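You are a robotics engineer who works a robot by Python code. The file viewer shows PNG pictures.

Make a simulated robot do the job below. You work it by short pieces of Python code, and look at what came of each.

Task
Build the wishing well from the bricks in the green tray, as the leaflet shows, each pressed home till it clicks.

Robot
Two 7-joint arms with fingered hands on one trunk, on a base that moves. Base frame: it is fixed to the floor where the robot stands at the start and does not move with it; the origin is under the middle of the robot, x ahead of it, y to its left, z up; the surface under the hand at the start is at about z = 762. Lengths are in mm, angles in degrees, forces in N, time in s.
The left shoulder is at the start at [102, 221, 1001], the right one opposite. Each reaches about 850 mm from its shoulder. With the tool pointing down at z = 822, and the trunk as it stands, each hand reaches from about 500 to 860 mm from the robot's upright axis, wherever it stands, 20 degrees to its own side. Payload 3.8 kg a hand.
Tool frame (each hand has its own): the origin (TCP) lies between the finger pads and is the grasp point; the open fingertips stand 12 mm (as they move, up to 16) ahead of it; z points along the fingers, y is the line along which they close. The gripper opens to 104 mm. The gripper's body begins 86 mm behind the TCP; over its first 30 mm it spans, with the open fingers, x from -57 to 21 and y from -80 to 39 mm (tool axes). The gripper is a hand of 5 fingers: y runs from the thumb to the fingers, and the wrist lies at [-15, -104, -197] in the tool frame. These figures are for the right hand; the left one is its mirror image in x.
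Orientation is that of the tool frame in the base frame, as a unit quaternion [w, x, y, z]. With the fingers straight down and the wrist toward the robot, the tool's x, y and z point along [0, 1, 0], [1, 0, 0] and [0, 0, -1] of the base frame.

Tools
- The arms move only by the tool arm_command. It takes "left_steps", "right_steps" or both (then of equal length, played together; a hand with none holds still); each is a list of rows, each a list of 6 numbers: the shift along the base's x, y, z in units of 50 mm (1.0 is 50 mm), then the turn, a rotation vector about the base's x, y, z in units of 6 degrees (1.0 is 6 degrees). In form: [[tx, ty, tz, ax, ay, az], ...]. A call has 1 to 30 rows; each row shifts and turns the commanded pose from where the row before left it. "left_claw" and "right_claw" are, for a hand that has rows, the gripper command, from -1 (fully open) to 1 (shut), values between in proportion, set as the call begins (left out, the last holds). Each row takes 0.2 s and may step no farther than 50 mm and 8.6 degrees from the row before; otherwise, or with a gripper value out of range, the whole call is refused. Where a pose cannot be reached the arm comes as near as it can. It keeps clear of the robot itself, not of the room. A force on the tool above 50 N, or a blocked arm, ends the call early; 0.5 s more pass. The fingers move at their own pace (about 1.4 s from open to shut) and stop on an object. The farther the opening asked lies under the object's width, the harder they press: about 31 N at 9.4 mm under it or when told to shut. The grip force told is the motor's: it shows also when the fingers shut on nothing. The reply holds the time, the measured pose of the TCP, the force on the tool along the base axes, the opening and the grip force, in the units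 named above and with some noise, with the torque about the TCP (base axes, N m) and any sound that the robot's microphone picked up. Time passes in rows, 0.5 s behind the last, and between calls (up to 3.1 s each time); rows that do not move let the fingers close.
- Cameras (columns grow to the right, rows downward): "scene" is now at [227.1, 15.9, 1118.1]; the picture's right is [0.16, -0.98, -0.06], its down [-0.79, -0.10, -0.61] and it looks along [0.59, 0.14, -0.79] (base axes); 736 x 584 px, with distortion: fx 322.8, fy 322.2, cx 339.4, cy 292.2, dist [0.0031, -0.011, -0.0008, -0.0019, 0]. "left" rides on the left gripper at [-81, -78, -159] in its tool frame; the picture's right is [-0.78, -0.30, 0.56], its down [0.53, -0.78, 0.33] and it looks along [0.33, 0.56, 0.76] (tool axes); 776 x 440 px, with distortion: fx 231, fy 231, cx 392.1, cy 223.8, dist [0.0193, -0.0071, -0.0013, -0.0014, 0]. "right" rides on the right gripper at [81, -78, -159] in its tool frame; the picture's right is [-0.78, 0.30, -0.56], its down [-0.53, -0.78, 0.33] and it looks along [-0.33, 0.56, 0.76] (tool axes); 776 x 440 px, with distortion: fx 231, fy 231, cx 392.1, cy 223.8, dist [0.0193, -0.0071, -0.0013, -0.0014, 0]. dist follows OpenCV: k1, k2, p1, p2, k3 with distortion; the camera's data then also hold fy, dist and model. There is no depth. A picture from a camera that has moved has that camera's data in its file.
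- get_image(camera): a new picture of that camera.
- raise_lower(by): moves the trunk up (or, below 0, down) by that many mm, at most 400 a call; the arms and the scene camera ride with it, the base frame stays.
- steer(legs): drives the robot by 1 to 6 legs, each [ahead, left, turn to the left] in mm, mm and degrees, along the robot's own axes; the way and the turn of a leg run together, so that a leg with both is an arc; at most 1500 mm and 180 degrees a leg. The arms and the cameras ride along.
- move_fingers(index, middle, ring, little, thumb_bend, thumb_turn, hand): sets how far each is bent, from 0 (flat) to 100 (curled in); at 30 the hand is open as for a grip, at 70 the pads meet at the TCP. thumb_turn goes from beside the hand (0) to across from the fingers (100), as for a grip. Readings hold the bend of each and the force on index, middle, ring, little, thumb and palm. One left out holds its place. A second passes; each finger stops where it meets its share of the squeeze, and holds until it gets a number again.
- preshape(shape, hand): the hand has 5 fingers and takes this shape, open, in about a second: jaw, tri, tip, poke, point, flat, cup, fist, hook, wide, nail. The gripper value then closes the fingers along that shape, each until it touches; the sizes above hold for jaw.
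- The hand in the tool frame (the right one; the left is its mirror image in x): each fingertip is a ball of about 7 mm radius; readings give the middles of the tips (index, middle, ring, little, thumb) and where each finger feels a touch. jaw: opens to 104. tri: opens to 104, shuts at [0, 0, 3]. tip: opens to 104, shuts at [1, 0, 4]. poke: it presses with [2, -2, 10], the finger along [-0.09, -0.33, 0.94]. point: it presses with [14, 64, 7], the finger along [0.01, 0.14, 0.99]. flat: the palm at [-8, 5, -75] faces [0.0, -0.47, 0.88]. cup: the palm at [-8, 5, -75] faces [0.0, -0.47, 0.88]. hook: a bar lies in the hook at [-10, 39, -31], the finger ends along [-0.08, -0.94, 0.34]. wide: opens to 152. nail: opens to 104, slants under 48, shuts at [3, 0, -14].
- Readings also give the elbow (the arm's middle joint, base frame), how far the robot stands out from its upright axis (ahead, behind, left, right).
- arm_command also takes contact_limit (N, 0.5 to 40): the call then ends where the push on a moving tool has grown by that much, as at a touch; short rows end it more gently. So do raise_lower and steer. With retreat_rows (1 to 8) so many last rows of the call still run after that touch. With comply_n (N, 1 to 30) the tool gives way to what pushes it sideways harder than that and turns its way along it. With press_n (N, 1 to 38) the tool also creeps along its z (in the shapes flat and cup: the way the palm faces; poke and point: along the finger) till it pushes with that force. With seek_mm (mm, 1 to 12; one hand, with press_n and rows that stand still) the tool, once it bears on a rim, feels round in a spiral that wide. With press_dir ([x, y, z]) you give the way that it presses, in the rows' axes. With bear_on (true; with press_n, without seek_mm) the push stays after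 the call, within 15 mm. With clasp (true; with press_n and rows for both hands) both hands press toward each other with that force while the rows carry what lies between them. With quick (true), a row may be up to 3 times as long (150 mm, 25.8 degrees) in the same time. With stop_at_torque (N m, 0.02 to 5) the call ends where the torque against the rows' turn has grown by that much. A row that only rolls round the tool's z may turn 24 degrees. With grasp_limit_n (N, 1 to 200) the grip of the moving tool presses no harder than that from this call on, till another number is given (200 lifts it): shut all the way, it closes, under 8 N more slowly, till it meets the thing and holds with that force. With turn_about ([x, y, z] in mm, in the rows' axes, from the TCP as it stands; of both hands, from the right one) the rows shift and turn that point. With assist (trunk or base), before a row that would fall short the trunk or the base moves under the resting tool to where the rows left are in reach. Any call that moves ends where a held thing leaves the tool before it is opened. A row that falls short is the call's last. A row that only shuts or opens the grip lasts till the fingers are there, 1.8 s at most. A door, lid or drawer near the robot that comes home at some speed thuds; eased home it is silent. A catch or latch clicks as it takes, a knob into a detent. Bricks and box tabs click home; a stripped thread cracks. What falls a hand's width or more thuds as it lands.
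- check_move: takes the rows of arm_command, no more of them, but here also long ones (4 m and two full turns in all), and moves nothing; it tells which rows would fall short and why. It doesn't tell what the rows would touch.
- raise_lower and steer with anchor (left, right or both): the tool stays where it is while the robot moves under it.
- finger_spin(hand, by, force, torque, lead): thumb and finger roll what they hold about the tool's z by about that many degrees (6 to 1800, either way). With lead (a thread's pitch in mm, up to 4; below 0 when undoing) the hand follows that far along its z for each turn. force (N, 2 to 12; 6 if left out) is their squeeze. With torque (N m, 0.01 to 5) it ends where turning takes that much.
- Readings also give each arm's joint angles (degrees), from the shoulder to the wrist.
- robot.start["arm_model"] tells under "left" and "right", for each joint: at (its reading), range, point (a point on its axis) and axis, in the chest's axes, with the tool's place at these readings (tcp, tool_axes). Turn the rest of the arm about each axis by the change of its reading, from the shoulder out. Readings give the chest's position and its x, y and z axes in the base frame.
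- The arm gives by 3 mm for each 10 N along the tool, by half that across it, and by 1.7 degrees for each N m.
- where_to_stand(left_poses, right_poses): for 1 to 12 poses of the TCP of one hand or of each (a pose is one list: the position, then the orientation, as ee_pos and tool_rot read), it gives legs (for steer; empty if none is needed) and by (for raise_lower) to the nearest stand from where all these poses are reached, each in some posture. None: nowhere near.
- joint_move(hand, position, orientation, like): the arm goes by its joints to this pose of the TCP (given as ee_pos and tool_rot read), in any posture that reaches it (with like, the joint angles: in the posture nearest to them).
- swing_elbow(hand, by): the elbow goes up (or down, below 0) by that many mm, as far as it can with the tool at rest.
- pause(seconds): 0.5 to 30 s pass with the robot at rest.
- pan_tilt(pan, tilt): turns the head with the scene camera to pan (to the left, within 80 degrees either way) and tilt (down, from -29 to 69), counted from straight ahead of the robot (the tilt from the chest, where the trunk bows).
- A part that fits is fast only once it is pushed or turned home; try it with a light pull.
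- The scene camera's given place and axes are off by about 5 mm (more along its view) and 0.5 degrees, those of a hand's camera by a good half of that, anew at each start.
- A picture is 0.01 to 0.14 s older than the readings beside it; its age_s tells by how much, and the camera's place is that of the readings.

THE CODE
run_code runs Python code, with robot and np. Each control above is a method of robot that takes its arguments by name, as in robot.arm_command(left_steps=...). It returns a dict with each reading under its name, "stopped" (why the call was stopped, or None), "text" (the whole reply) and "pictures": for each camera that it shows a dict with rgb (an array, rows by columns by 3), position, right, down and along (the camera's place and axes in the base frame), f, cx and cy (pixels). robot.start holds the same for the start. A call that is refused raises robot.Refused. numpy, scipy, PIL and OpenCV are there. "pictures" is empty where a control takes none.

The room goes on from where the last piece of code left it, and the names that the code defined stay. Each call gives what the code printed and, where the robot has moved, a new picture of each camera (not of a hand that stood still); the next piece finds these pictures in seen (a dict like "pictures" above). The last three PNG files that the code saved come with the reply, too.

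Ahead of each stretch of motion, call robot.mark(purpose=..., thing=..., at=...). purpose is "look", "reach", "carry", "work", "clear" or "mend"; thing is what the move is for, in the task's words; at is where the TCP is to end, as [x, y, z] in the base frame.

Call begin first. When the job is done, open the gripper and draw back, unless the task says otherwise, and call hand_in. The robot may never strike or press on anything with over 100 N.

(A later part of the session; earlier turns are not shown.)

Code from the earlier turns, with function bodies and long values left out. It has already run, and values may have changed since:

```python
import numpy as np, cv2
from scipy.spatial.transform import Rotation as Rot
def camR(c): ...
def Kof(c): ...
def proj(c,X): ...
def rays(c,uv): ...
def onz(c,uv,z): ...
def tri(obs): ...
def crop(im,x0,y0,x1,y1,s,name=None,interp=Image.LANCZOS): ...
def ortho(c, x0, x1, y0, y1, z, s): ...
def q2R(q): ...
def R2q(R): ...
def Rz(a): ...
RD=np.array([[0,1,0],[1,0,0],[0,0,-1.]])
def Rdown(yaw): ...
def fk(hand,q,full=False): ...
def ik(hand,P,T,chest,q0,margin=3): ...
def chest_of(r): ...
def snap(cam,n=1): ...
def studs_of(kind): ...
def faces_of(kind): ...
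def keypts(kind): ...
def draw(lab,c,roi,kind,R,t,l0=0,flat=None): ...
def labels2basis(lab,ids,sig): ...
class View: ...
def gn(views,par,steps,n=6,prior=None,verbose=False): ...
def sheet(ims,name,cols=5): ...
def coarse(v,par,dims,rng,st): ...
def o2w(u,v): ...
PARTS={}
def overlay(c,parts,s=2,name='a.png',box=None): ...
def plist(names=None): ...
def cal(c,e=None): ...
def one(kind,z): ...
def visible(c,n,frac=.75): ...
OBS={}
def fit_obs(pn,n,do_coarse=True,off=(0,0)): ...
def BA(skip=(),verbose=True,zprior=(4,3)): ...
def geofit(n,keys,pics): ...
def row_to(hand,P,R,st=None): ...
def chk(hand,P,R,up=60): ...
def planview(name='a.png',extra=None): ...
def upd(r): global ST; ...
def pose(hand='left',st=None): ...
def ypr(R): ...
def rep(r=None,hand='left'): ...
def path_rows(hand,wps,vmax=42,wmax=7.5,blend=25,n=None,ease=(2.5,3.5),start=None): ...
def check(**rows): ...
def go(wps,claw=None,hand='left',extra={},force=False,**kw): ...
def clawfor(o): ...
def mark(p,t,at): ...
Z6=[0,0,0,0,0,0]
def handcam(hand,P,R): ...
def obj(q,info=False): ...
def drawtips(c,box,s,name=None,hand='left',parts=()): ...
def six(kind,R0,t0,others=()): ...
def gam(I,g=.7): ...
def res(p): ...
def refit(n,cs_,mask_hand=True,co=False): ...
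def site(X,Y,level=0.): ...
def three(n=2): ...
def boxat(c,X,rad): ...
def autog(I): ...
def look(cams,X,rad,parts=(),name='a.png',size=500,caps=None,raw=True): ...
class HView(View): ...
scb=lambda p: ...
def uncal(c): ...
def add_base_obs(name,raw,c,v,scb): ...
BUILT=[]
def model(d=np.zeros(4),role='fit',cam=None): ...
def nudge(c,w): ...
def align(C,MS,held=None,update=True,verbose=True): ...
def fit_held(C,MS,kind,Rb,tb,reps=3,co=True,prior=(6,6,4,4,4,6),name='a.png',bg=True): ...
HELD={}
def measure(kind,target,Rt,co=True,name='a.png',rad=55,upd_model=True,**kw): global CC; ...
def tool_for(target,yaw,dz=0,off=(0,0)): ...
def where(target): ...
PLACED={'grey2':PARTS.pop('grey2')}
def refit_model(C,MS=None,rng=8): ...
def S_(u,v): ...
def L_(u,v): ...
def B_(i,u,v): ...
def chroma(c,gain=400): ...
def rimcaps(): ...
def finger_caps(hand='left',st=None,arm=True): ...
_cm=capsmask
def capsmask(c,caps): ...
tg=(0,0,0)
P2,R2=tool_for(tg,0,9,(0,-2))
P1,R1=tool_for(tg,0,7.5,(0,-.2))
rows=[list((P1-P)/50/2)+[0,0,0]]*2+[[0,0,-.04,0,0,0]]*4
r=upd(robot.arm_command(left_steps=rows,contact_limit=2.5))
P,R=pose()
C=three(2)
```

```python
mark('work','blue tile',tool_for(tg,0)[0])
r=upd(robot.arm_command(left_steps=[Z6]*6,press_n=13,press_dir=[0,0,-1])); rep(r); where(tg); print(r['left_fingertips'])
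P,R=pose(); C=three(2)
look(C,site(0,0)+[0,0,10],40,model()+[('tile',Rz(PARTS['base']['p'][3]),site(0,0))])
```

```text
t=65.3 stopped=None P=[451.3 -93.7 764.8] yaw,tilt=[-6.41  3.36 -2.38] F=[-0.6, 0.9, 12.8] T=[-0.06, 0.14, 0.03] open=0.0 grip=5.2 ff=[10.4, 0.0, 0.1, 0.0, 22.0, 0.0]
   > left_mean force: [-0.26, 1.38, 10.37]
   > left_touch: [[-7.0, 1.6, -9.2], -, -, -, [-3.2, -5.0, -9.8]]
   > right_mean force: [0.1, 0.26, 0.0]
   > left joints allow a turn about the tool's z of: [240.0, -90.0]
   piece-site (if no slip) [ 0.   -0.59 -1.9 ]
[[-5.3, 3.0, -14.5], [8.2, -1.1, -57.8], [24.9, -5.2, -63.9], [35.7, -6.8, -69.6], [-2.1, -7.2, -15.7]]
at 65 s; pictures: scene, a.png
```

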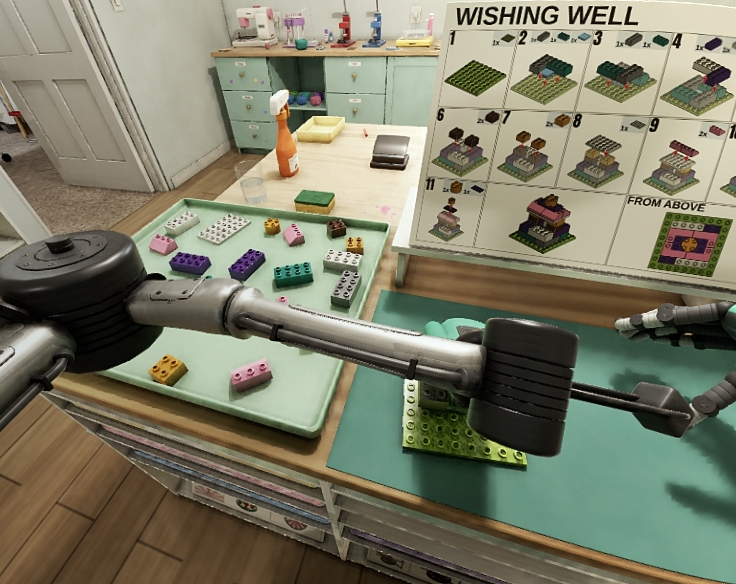

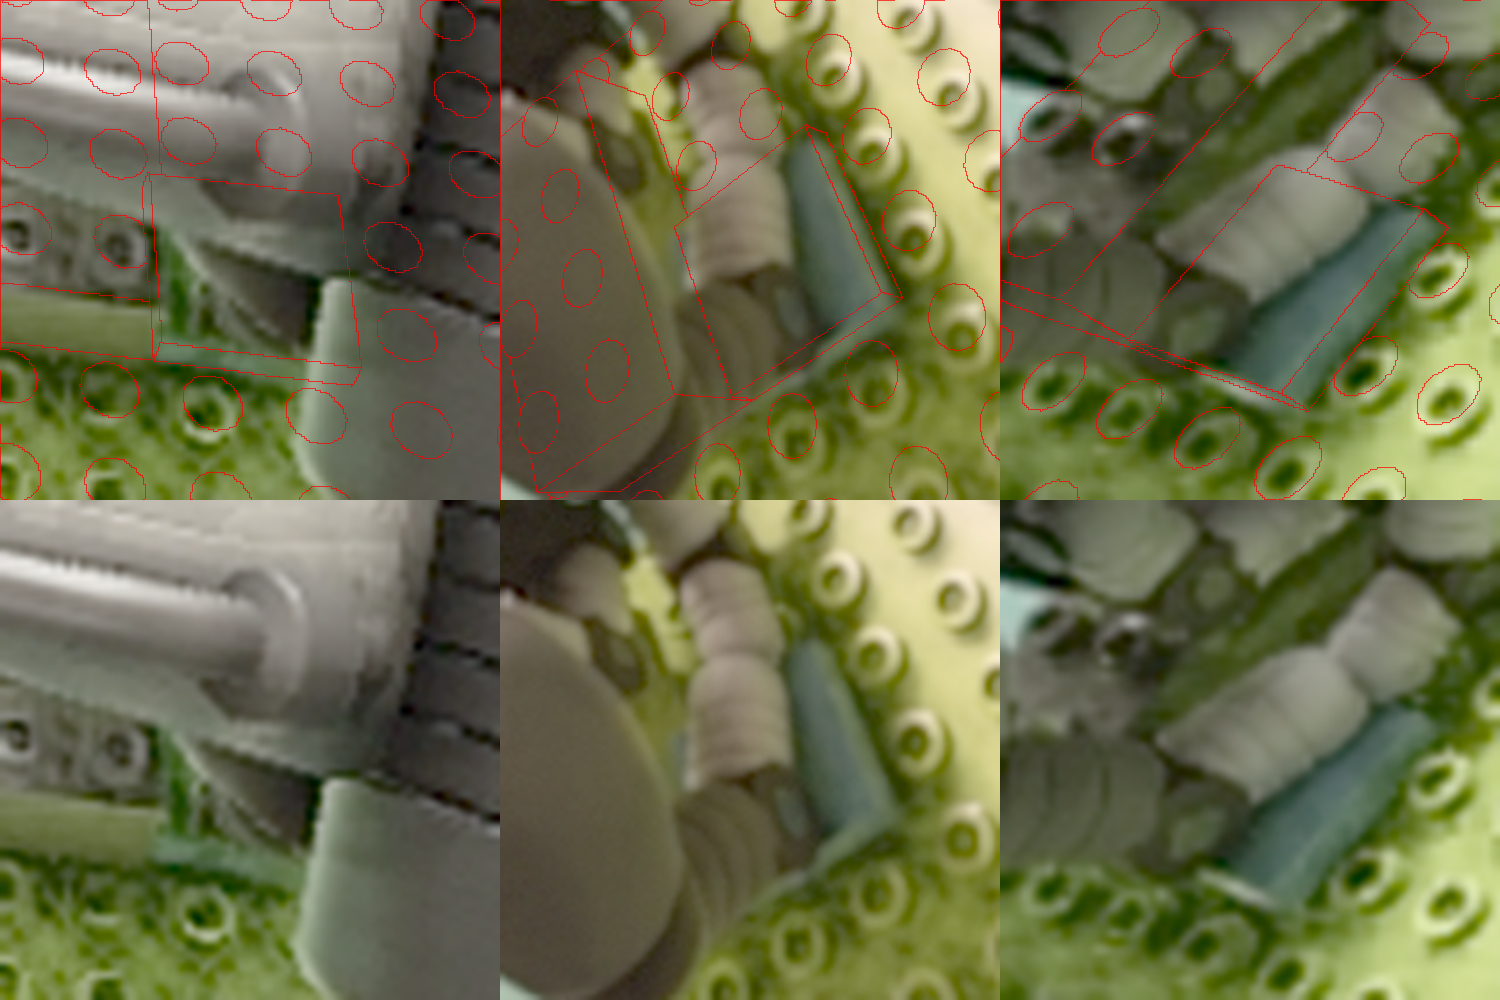

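```python
P,R=pose(); piv=R@[-3.2,-5,-9.8]
r=upd(robot.arm_command(left_steps=[[0,0,0,0,-.35,0]]*3+[Z6]*3,press_n=20,press_dir=[0,0,-1],turn_about=[float(v) for v in piv])); rep(r); print(r['left_fingertips'])
P,R=pose(); C=three(2)
look(C,site(0,0)+[0,0,10],40,model()+[('tile',Rz(PARTS['base']['p'][3]),site(0,0))])
```

```text
t=66.8 stopped=None P=[451.5 -94.1 764.5] yaw,tilt=[-6.34  3.11 -8.29] F=[0.2, 1.7, 19.9] T=[-0.09, 0.5, -0.02] open=0.0 grip=5.1 ff=[0.0, 0.0, 0.0, 0.0, 41.5, 0.0]
   > left_mean force: [-0.13, 2.07, 19.59]
   > left_touch: [-, -, -, -, [-0.4, -4.8, -10.2]]
   > right_mean force: [0.09, 0.46, 0.18]
   > left joints allow a turn about the tool's z of: [250.0, -80.0]
   > heard: click
[[-5.6, 3.6, -13.8], [8.2, -1.1, -57.8], [24.9, -5.2, -63.9], [35.7, -6.8, -69.6], [-2.1, -7.2, -15.7]]
at 67 s; pictures: scene, left, a.png
```

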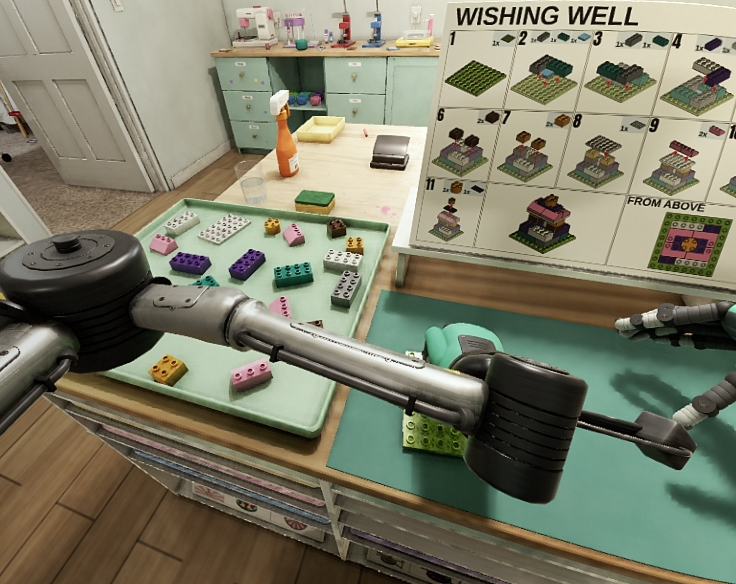

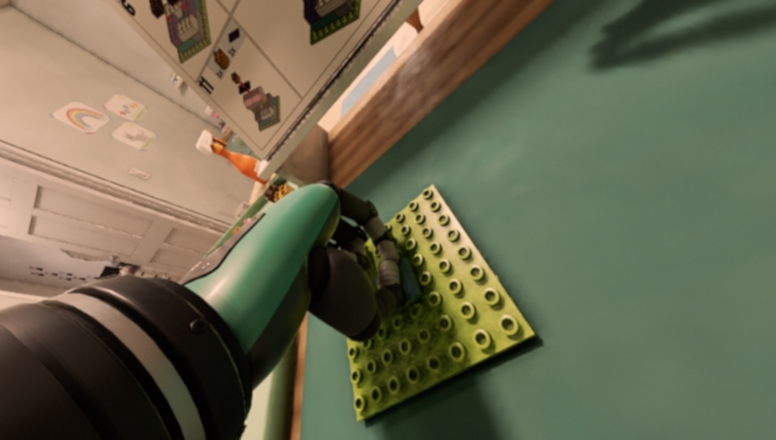

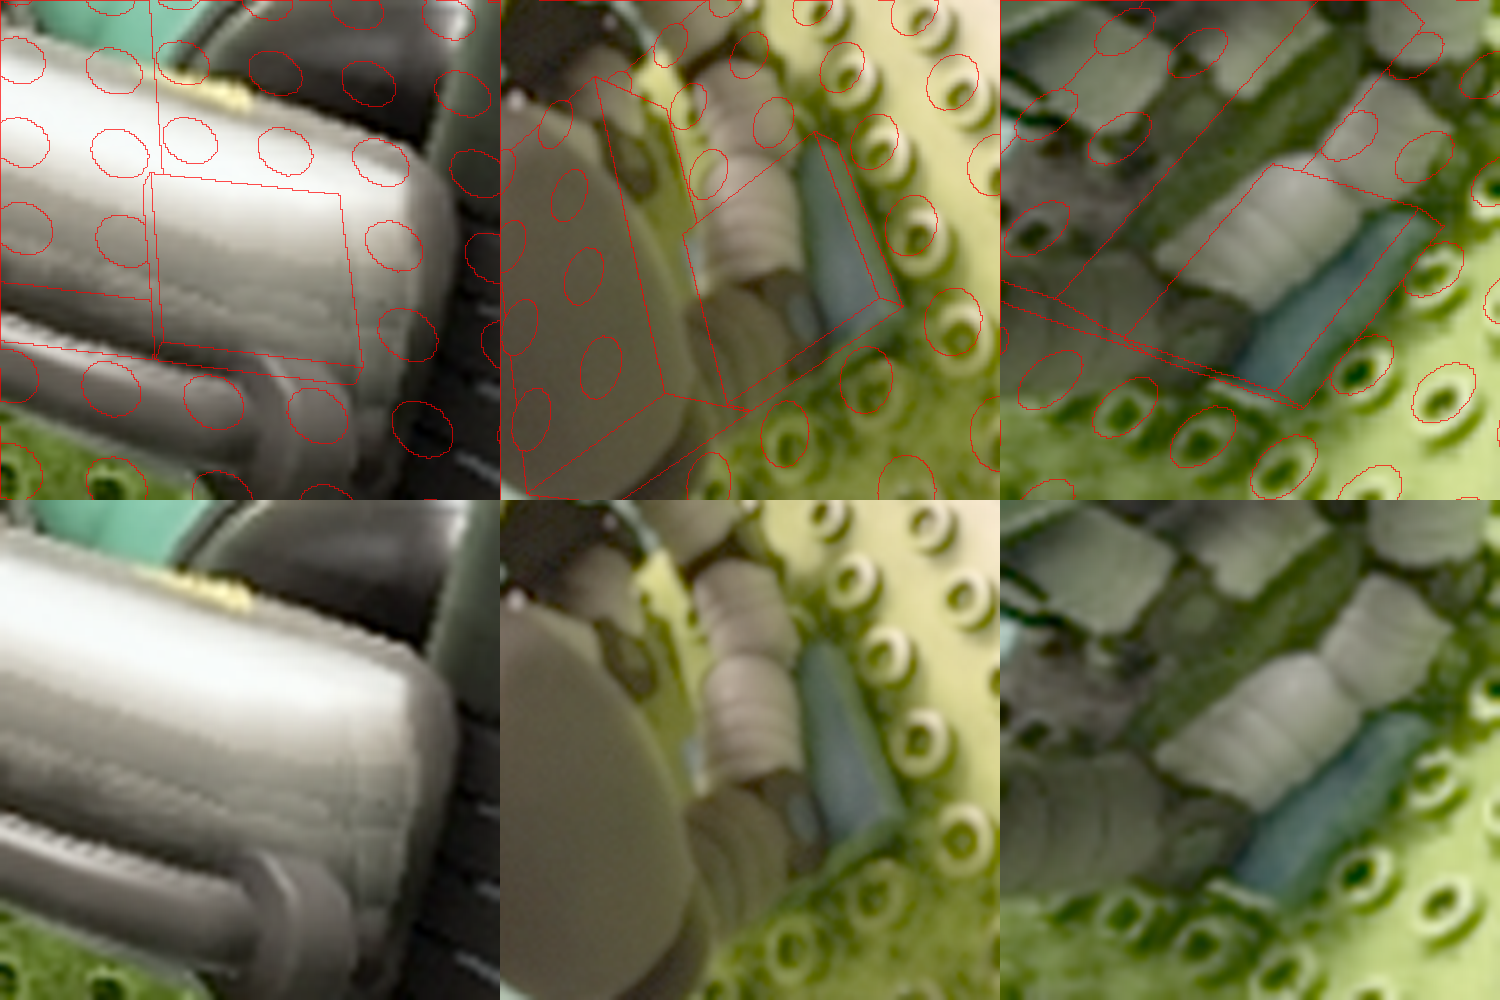

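```python
P,R=pose()
mark('clear','blue tile',P+[0,0,60])
r=upd(robot.arm_command(left_steps=[[0,0,.06,0,0,0]]*2+[[0,0,.05,0,.25,0]]*2+[[0,0,.1,0,.25,0]]*2,left_claw=clawfor(5),grasp_limit_n=200)); rep(r); print(r['left_fingertips'])
BUILT.append(('tile','tile',0,0,0,0)); PLACED['tile']=PARTS.pop('tile')
for k in [k for k in OBS if k[1]=='tile']: OBS.pop(k)
C=three(1); look(C,site(0,0)+[0,0,10],75,model())
```

```text
t=68.4 stopped=None P=[452.2 -93.  777.7] yaw,tilt=[-6.73  3.65 -2.73] F=[-0.1, -0.8, -0.4] T=[-0.01, 0.01, 0.01] open=7.3 grip=0.0 ff=[0.0, 0.0, 0.0, 0.0, 4.1, 0.1]
   > left_touch: [-, -, -, -, [-2.2, -15.5, -6.7]]
   > left joints allow a turn about the tool's z of: [240.0, -90.0]
[[-4.0, 9.7, -14.4], [8.7, -3.2, -46.3], [25.7, -8.1, -55.3], [35.5, -8.1, -61.9], [-3.6, -13.7, -13.4]]
at 69 s; pictures: scene, left, a.png
```

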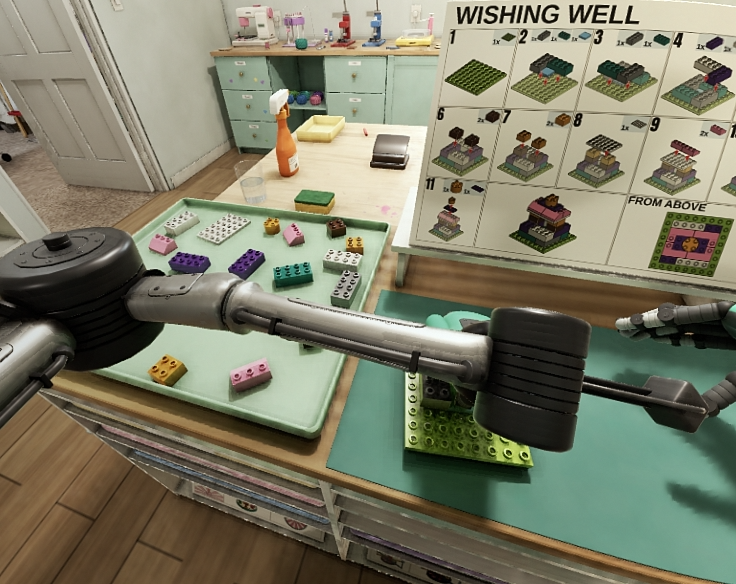

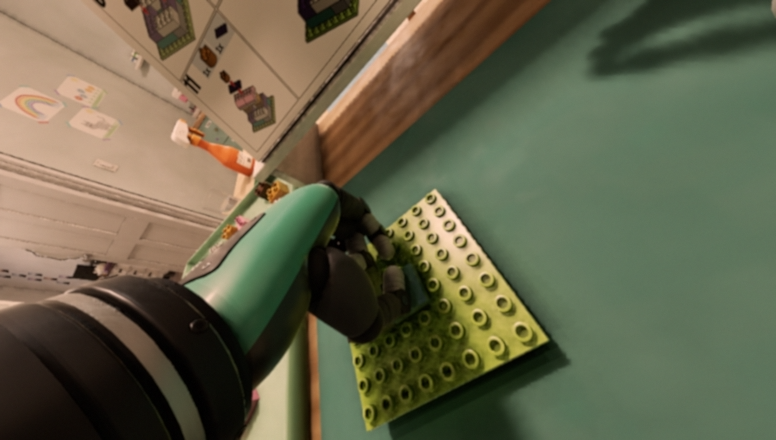

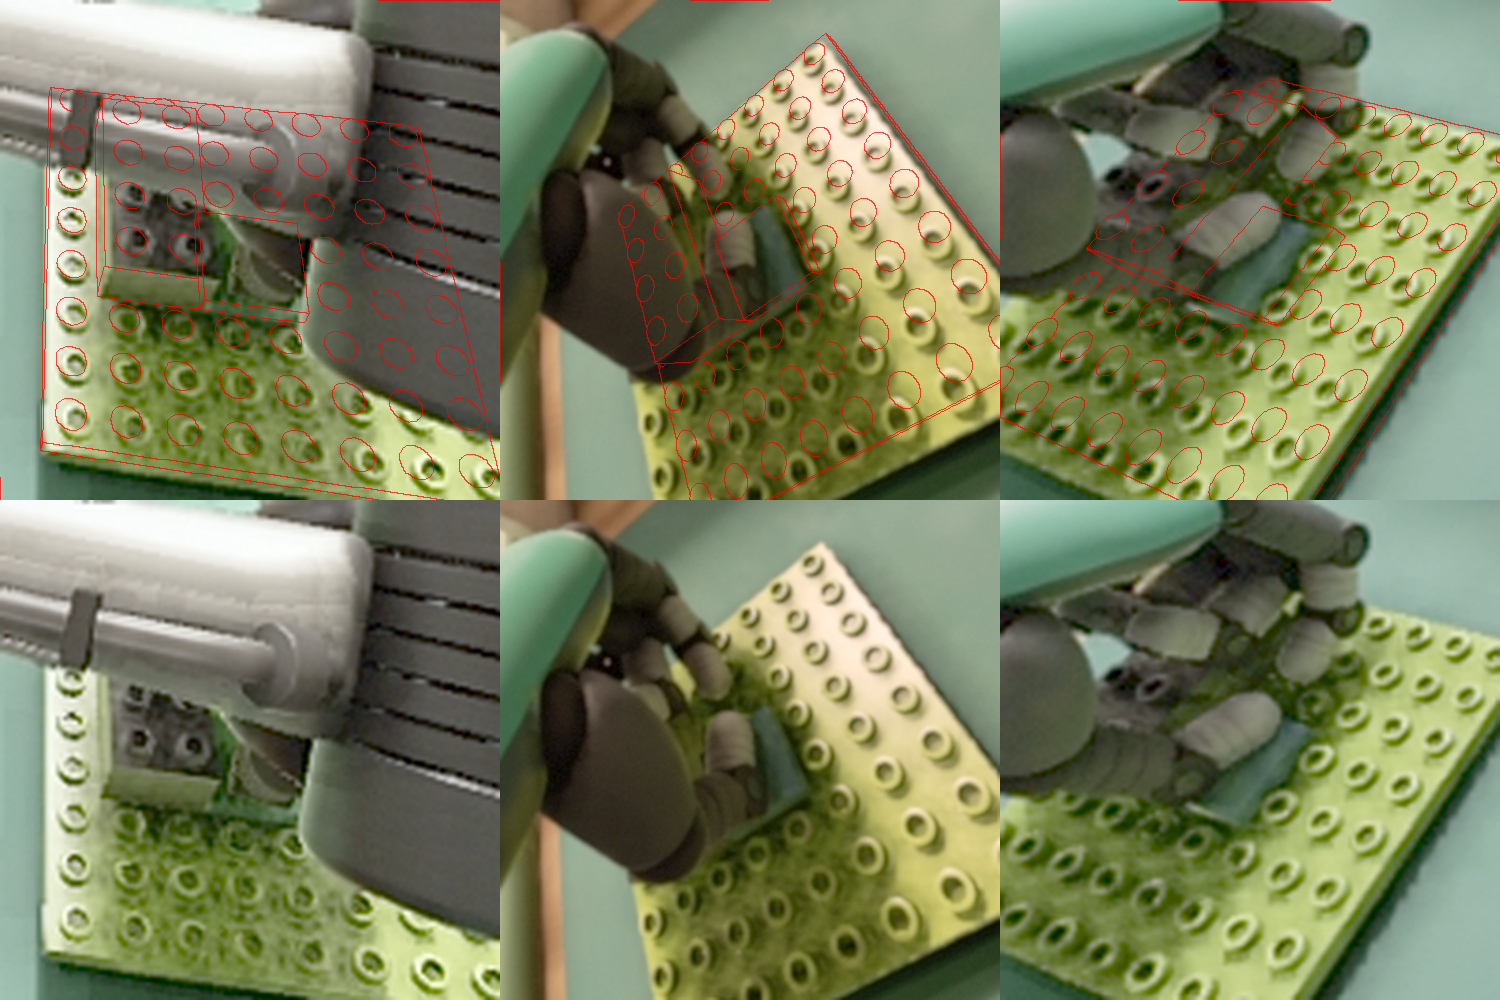

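```python
P,R=pose(); mark('mend','baseplate with blue tile',P+[4,0,-11])
piv=R@[-2.2,-13,-7]
rows=[[.02,0,-.055,0,.35,0]]*4
r=upd(robot.arm_command(left_steps=rows,turn_about=[float(v) for v in piv],contact_limit=5)); rep(r); print(r['left_fingertips'])
r=upd(robot.arm_command(left_steps=[Z6]*4,press_n=11,press_dir=[0,0,-1])); rep(r); print(r['left_fingertips'])
C=three(1); look(C,site(0,0)+[0,0,10],75,model())
```

```text
t=70.2 stopped=stopped in row 4 (left hand): the force on the tool changed by as much as was asked; the commanded pose now lies on the row's line, as far along as the tool got P=[455.8 -93.5 767.4] yaw,tilt=[-6.82  3.03  4.53] F=[-0.2, 1.7, 3.9] T=[-0.16, -0.16, 0.04] open=5.6 grip=0.0 ff=[6.8, 0.1, 0.1, 0.0, 28.3, 0.0]
   > left_touch: [[-6.6, 6.2, -8.7], -, -, -, [-2.7, -10.6, -6.4]]
   > left joints allow a turn about the tool's z of: [220.0, -100.0]
   > heard: pop
   > stopped in row 4 (left hand): the force on the tool changed by as much as was asked; the commanded pose now lies on the row's line, as far along as the tool got
[[-4.0, 8.9, -13.8], [8.7, -3.2, -46.3], [25.7, -8.1, -55.3], [35.5, -8.1, -61.9], [-2.8, -11.8, -15.5]]
t=71.5 stopped=None P=[455.4 -93.4 766.4] yaw,tilt=[-6.82  3.1   4.28] F=[-2.4, 2.6, 9.8] T=[-0.12, -0.15, 0.0] open=5.9 grip=0.1 ff=[10.8, 0.0, 0.0, 0.0, 19.4, 0.0]
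   > left_mean force: [-1.71, 1.76, 8.37]
   > left_touch: [[-6.8, 6.6, -7.6], -, -, -, [-3.2, -10.8, -5.9]]
   > right_mean force: [0.14, 0.0, -0.06]
   > left joints allow a turn about the tool's z of: [220.0, -100.0]
[[-4.0, 8.9, -13.8], [8.7, -3.2, -46.3], [25.7, -8.1, -55.3], [35.5, -8.1, -61.9], [-2.0, -11.2, -14.6]]
at 72 s; pictures: scene, left, a.png
```

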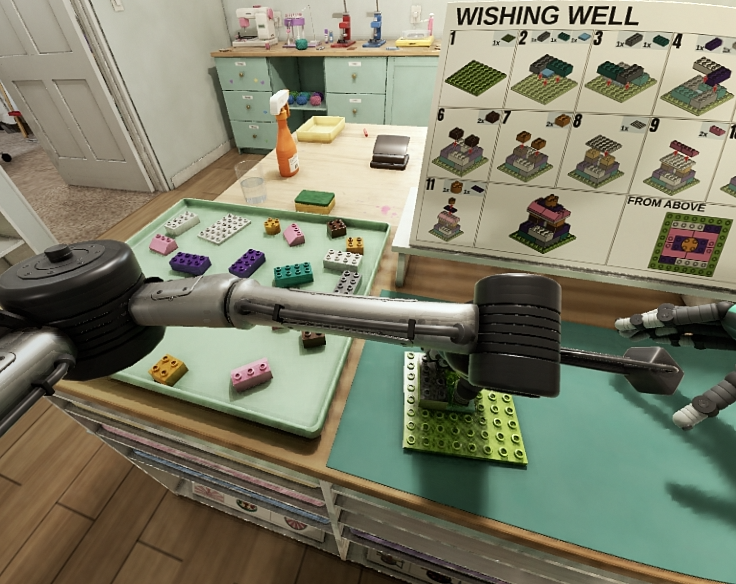

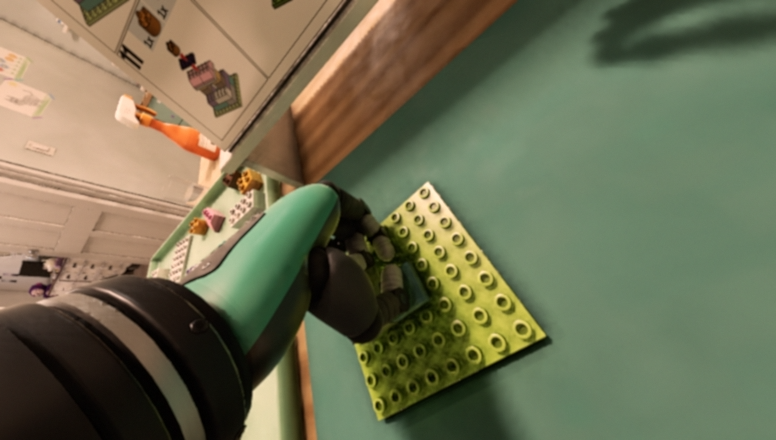

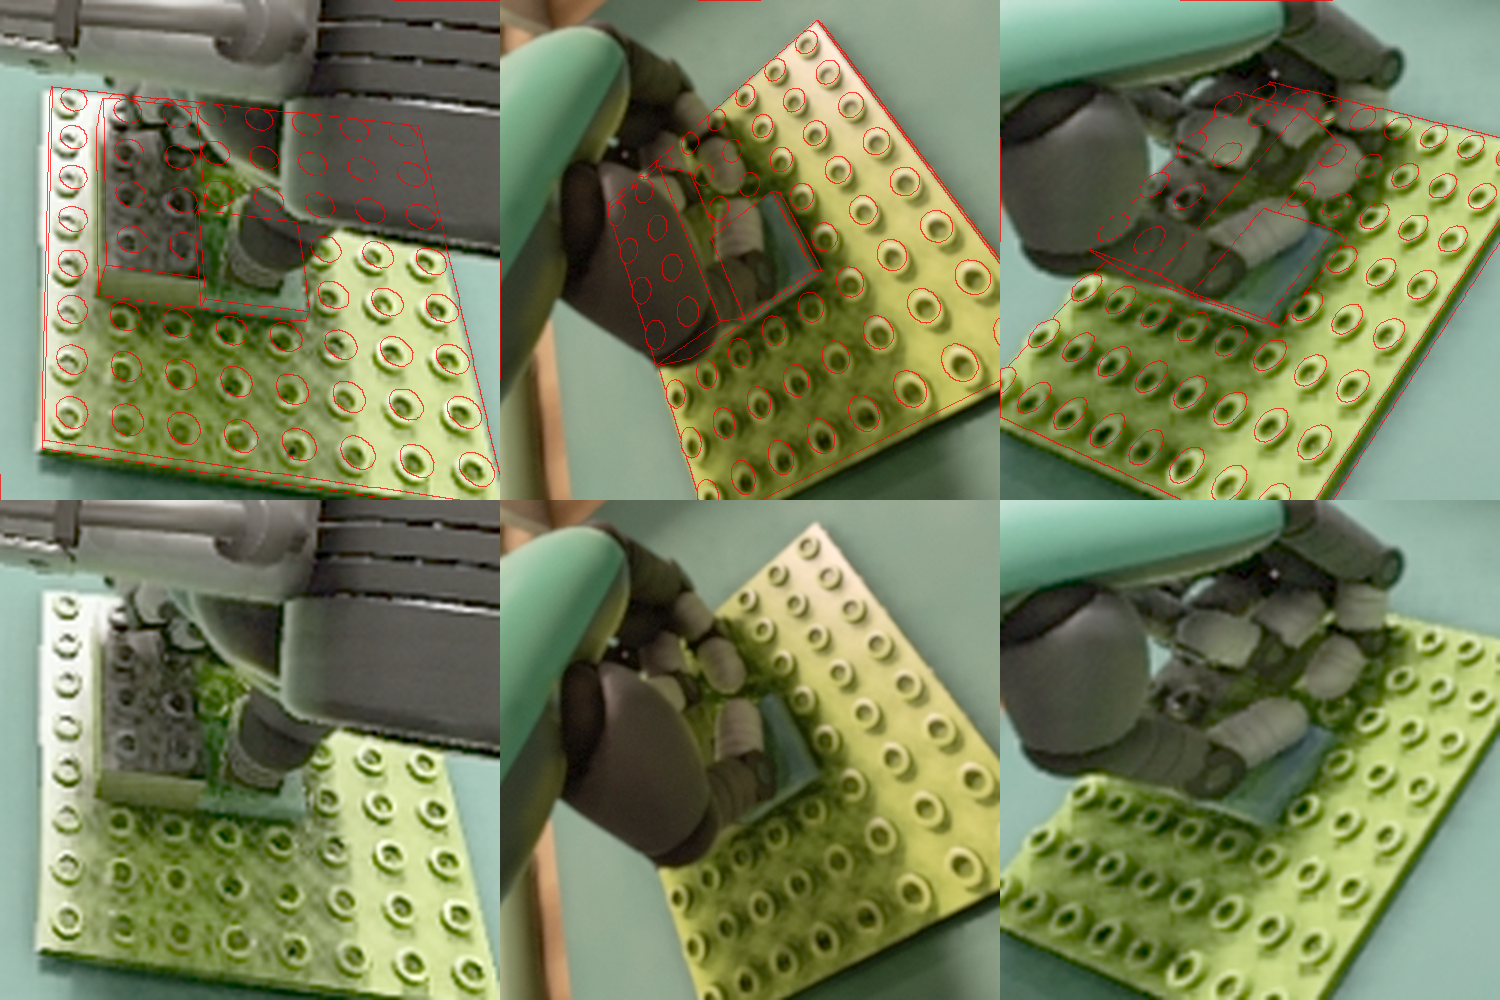

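```python
r=upd(robot.arm_command(left_steps=[[-.03,0,0,0,-.15,0]]*3+[Z6]*2,left_claw=clawfor(18),press_n=20,press_dir=[0,0,-1])); rep(r); print(r['left_fingertips'])
C=three(1); look(C,site(0,0)+[0,0,10],55,model())
```

```text
t=73.0 stopped=None P=[447.8 -94.3 765.2] yaw,tilt=[-6.89  2.87  1.78] F=[-6.2, 4.7, 23.5] T=[-0.19, 0.0, -0.03] open=26.5 grip=0.1 ff=[23.6, 0.1, 0.0, 0.0, 9.8, 0.0]
   > left_mean force: [-1.99, 3.82, 21.68]
   > left_touch: [[-5.9, 14.8, -7.6], -, -, -, [-1.6, -20.0, -9.3]]
   > right_mean force: [0.2, 0.1, 0.16]
   > left joints allow a turn about the tool's z of: [230.0, -100.0]
   > heard: click
[[-3.9, 15.8, -15.0], [8.7, -3.2, -46.3], [24.2, -6.5, -55.8], [35.5, -8.1, -61.9], [-2.5, -19.8, -17.3]]
at 73 s; pictures: scene, left, a.png
```

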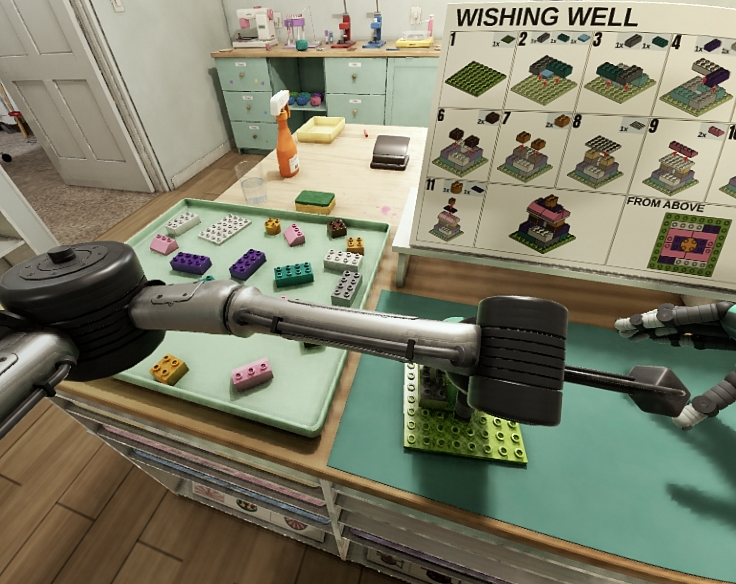

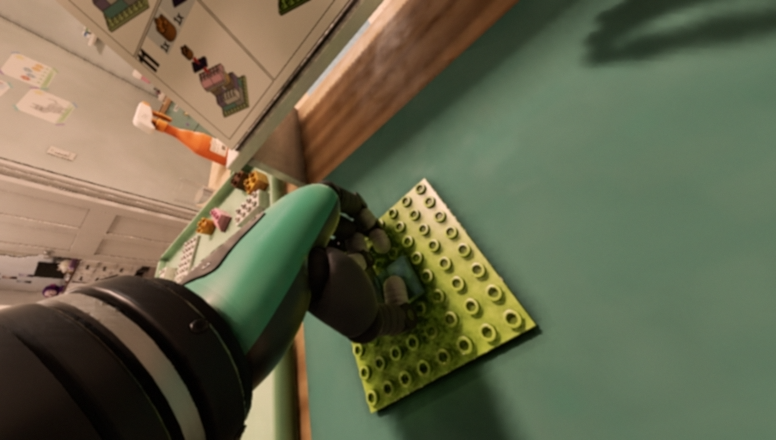

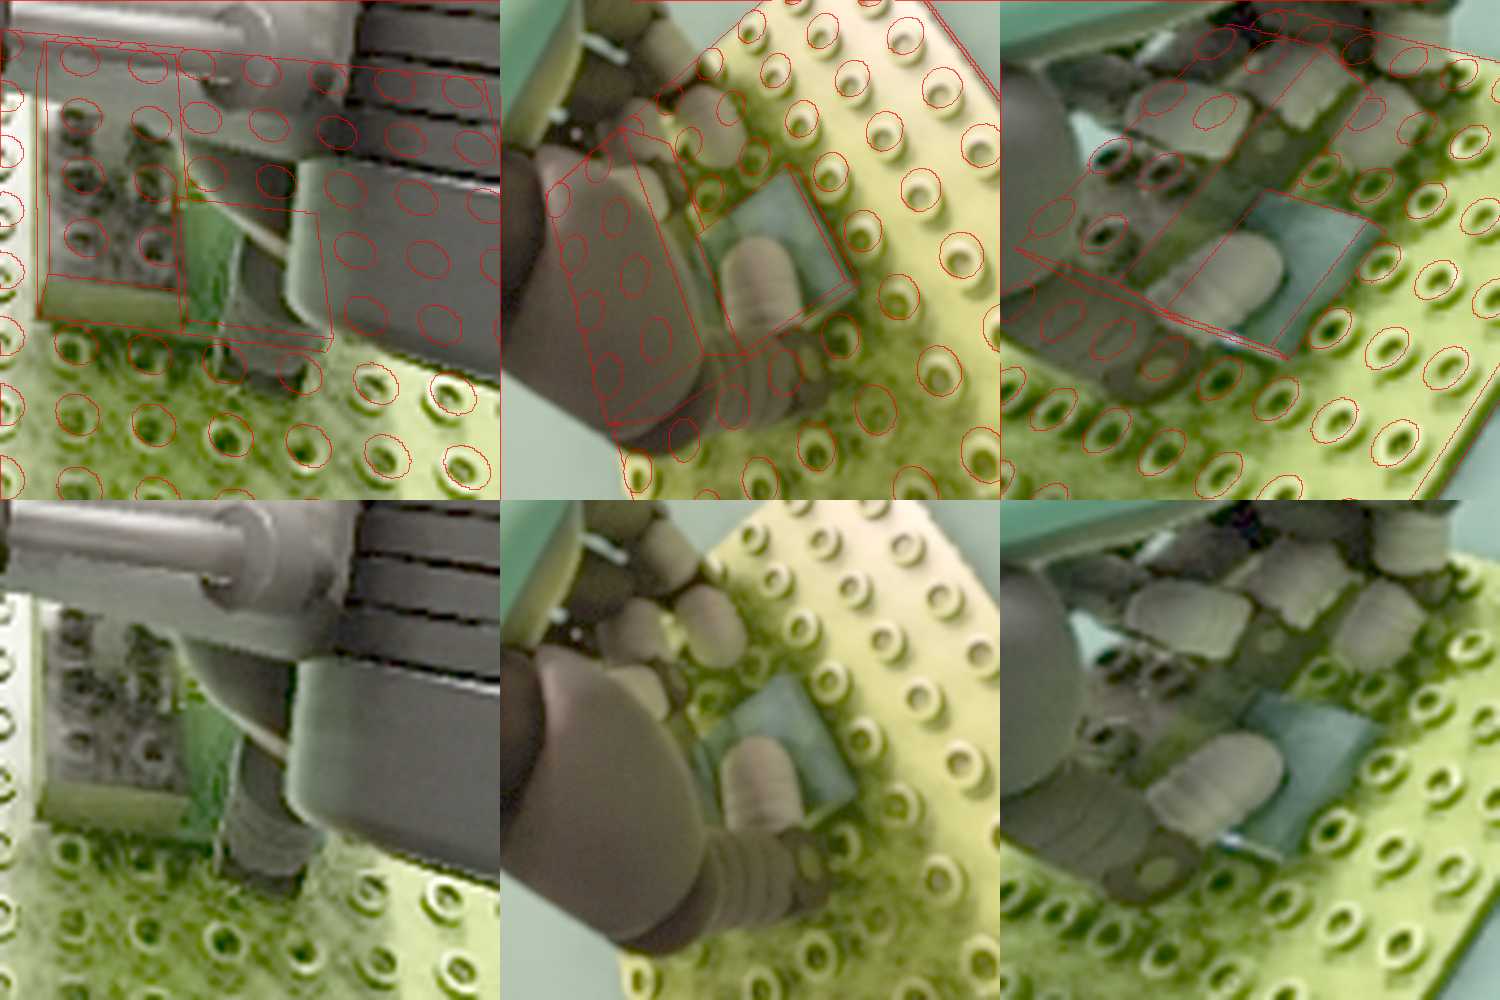

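```python
r=upd(robot.arm_command(left_steps=[[-.07,0,0,0,-.08,0]]*3+[Z6]*1,left_claw=clawfor(42),press_n=14,press_dir=[0,0,-1])); rep(r); print(r['left_fingertips'])
C=three(1); look(C,site(0,0)+[0,0,10],55,model())
```

```text
t=76.5 stopped=None P=[443.  -94.6 765.1] yaw,tilt=[-6.73  3.25 -0.03] F=[3.6, -2.2, 10.3] T=[0.02, -0.03, 0.03] open=47.3 grip=20.0 ff=[29.2, 0.0, 0.1, 0.1, 21.8, 0.0]
   > left_touch: [[-2.2, 36.8, -5.2], -, -, -, [1.8, -24.8, -6.1]]
   > left joints allow a turn about the tool's z of: [240.0, -90.0]
[[-0.8, 37.8, -11.7], [9.1, -4.0, -49.6], [25.1, -7.9, -58.8], [35.8, -7.9, -65.0], [-1.0, -30.5, -13.8]]
at 77 s; pictures: scene, left, a.png
```

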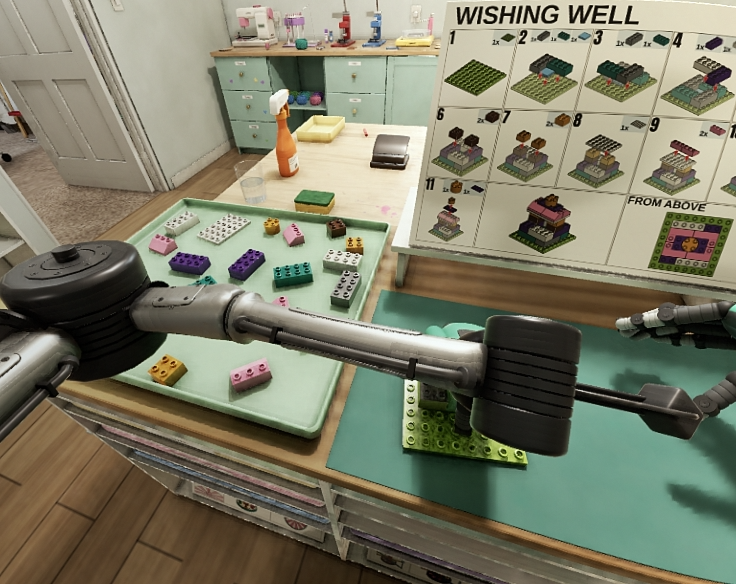

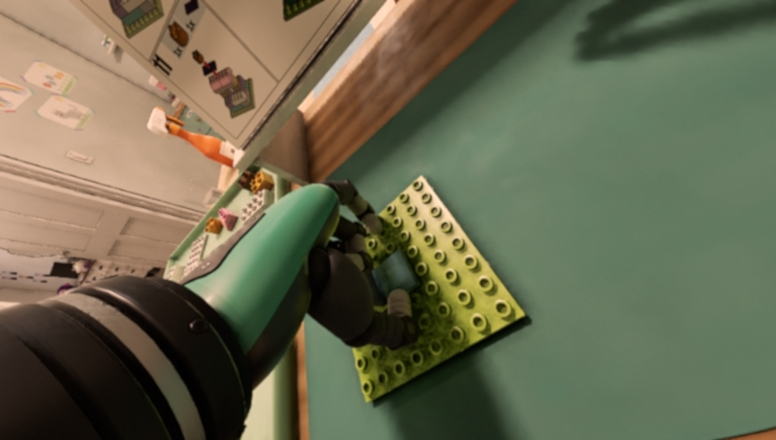

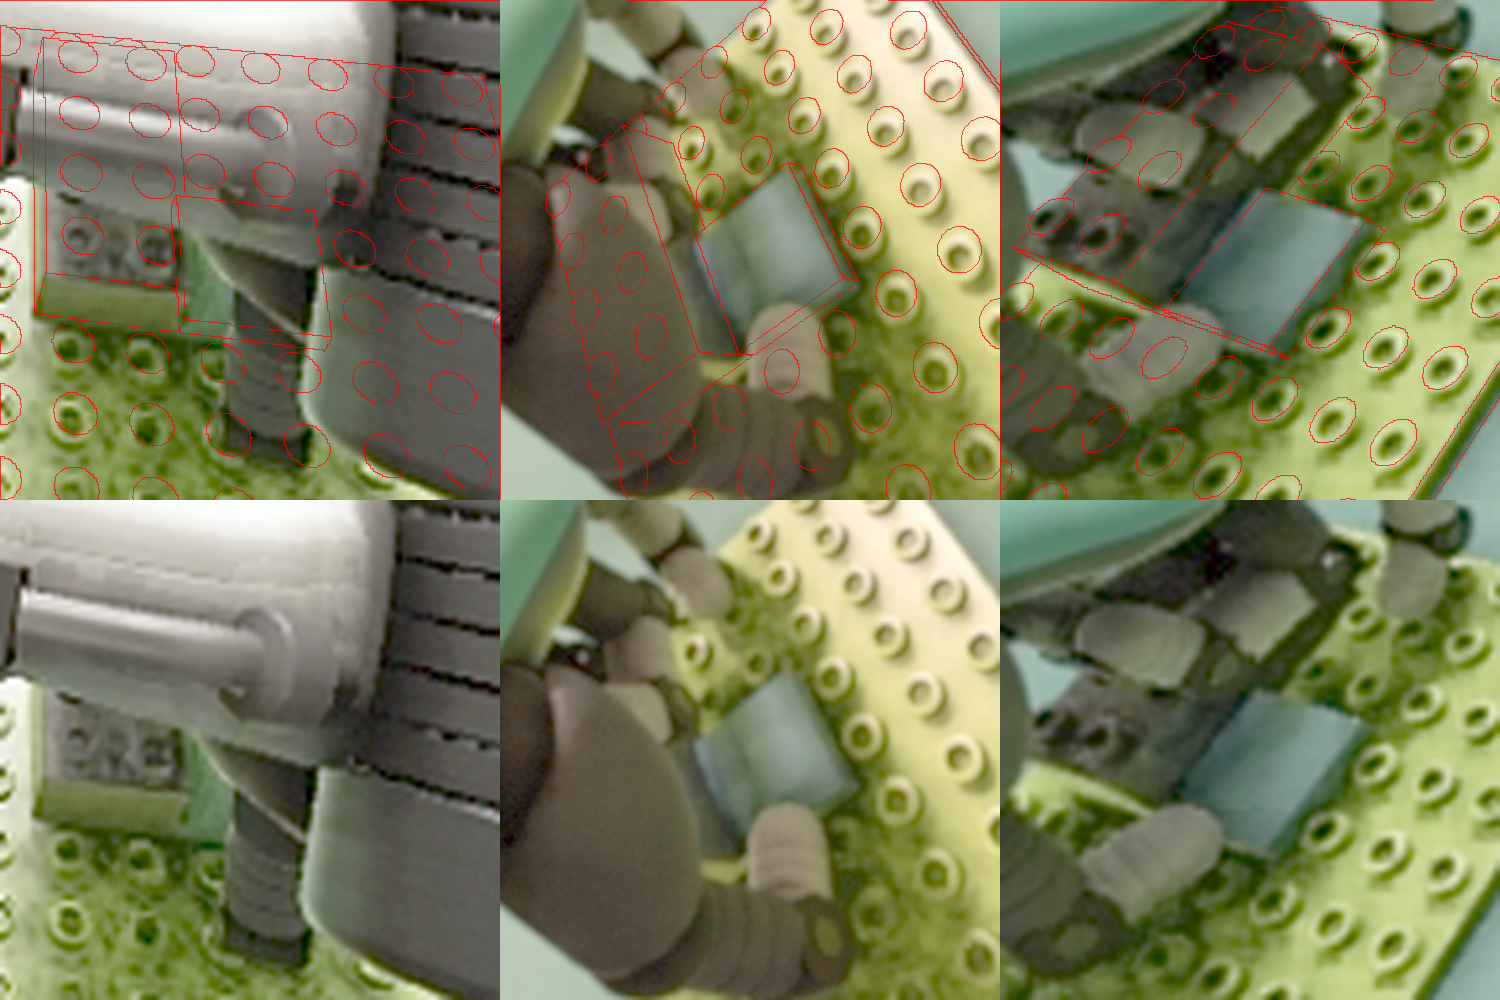

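```python
P,R=pose(); mark('clear','blue tile',P+[-2,0,40])
r=upd(robot.arm_command(left_steps=[[-.01,0,.03,0,0,0],[-.01,0,.05,0,0,0],[-.02,0,.08,0,0,0],[0,0,.14,0,0,0]],left_claw=clawfor(53))); rep(r); print(r['left_fingertips'])
C=three(1); look(C,site(0,0)+[0,0,10],75,model())
```

```text
t=77.8 stopped=None P=[437.7 -93.2 775.1] yaw,tilt=[-6.89  3.52  0.52] F=[0.3, -0.2, 0.0] T=[-0.01, -0.01, 0.0] open=54.5 grip=0.0 ff=[0.0, 0.0, 0.0, 0.0, 0.0, 0.0]
   > left joints allow a turn about the tool's z of: [240.0, -90.0]
[[0.1, 39.6, -7.1], [9.1, -4.0, -49.6], [24.8, -8.0, -58.5], [35.8, -7.9, -65.0], [0.2, -33.5, -12.0]]
at 78 s; pictures: scene, left, a.png
```

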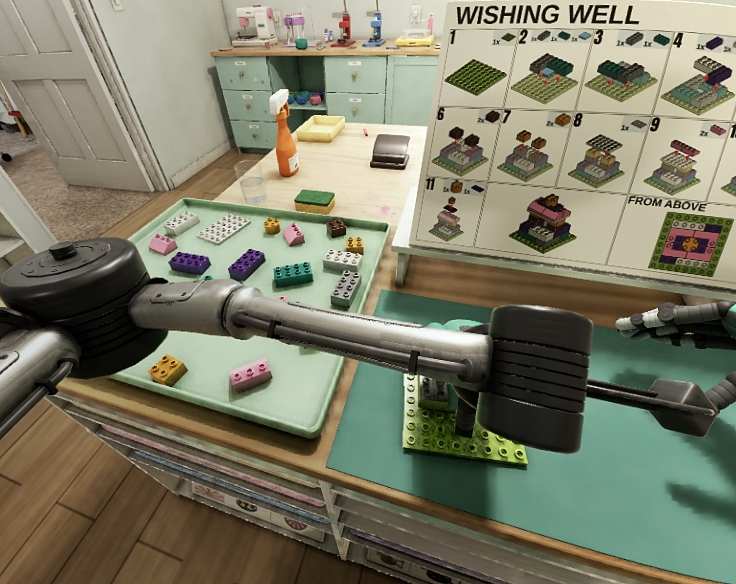

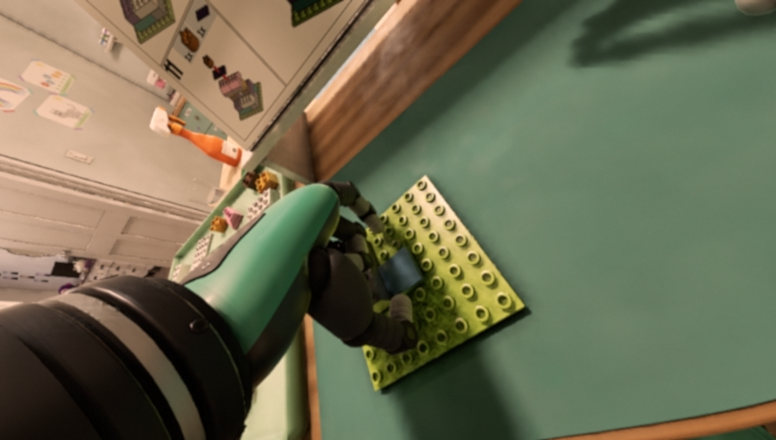

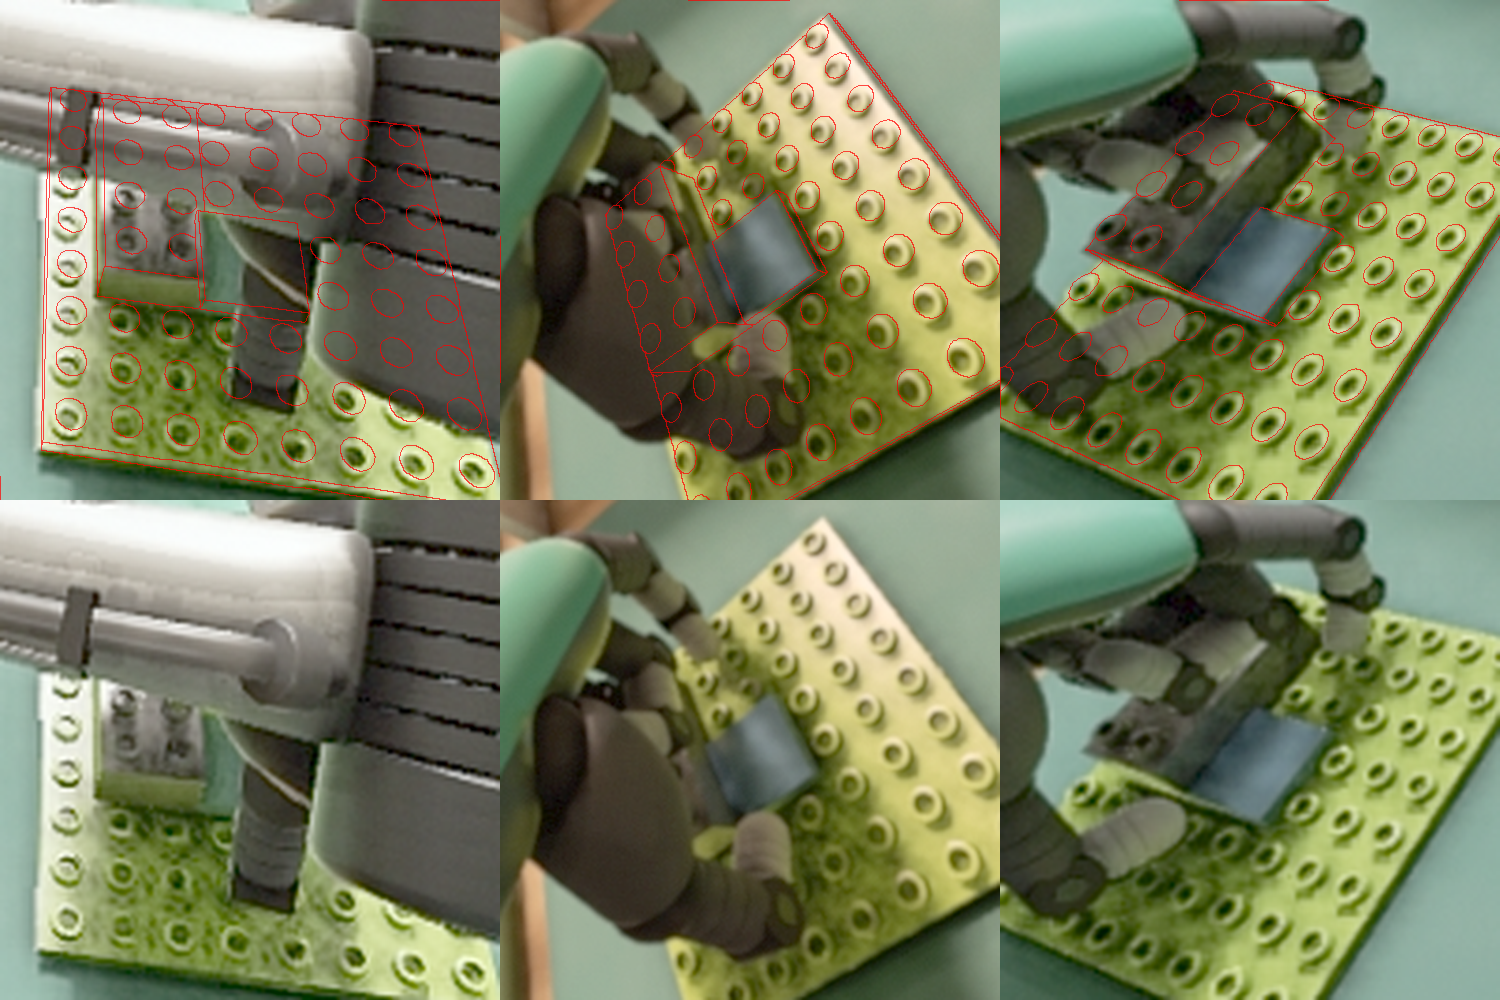

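```python
P,R=pose(); g=PARTS['teal1']['p']; Rg=Rdown(g[3]+90)
mark('reach','teal 2x4 brick',[g[0],g[1],781.5])
Pg=np.array([g[0],g[1],781.5])-Rg@[6,0,0]
r=go([(P+[0,0,45],None),(Pg+[0,0,50],Rg)],blend=20)
r=upd(robot.preshape(shape='tri',hand='left')); rep(r)
C=three(1); raw=[uncal(c) for c in C]
for n in ['teal1','grey1','white2','brown2','slope4','orange2']:
    par,ims=refit(n,raw[:2])
caps=finger_caps(); MS=[capsmask(c,caps) for c in C]
CA,pb=align([C[0],C[2]],[MS[0],MS[2]]); CA,pb=align([C[0],C[2]],[MS[0],MS[2]]); print(PARTS['base']['p'])
look(CA,site(0,0),70,model(cam=C[0]),'a.png')
look(C,PARTS['grey1']['p'][:3]+[0,-15,10],60,plist(['grey1']),'b.png',raw=False)
```

```text
t=80.7 stopped=None P=[639.2 153.3 832. ] yaw,tilt=[20.11 -0.09  0.07] F=[-0.4, -0.5, 0.0] T=[0.0, 0.01, 0.02] open=53.0 grip=0.0 ff=[0.0, 0.0, 0.1, 0.0, 0.0, 0.0]
   > left joints allow a turn about the tool's z of: [150.0, -110.0]
t=81.6 stopped=None P=[639.1 153.  832. ] yaw,tilt=[20.11 -0.09  0.07] F=[-0.5, 0.7, -0.4] T=[0.03, 0.04, -0.02] open=93.2 grip=0.0 ff=[0.0, 0.0, 0.1, 0.1, 0.0, 0.1]
teal1 was [635.2  158.46 -70.3 ] now [634.97 158.09 -70.14] [0.04 0.04 0.09]
grey1 was [608.02  62.89 -13.05] now [607.84  62.07 -13.04] [0.02 0.02 0.04]
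white2 was [678.13  78.28  78.71] now [677.33  77.33  78.62] [0.01 0.01 0.03]
brown2 was [510.52  99.92  18.01] now [510.48  99.53  17.66] [0.02 0.03 0.07]
slope4 was [440.95 168.59 121.84] now [441.13 168.91 122.14] [0.04 0.04 0.15]
orange2 was [431.   278.5  -20.65] now [430.67 278.58 -20.65] [0.03 0.03 0.12]
model shift [-0.87  0.67 -1.68  0.38] per camera [array([0.12, 0.05, 0.06]), array([-0.35, -0.05, -0.14])]
model shift [-0.21  0.14 -1.36  0.03] per camera [array([0.1 , 0.07, 0.04]), array([-0.37, -0.1 , -0.2 ])]
[433.7  -92.4  763.32  -1.43]
at 82 s; pictures: scene, left, a.png, b.png
```

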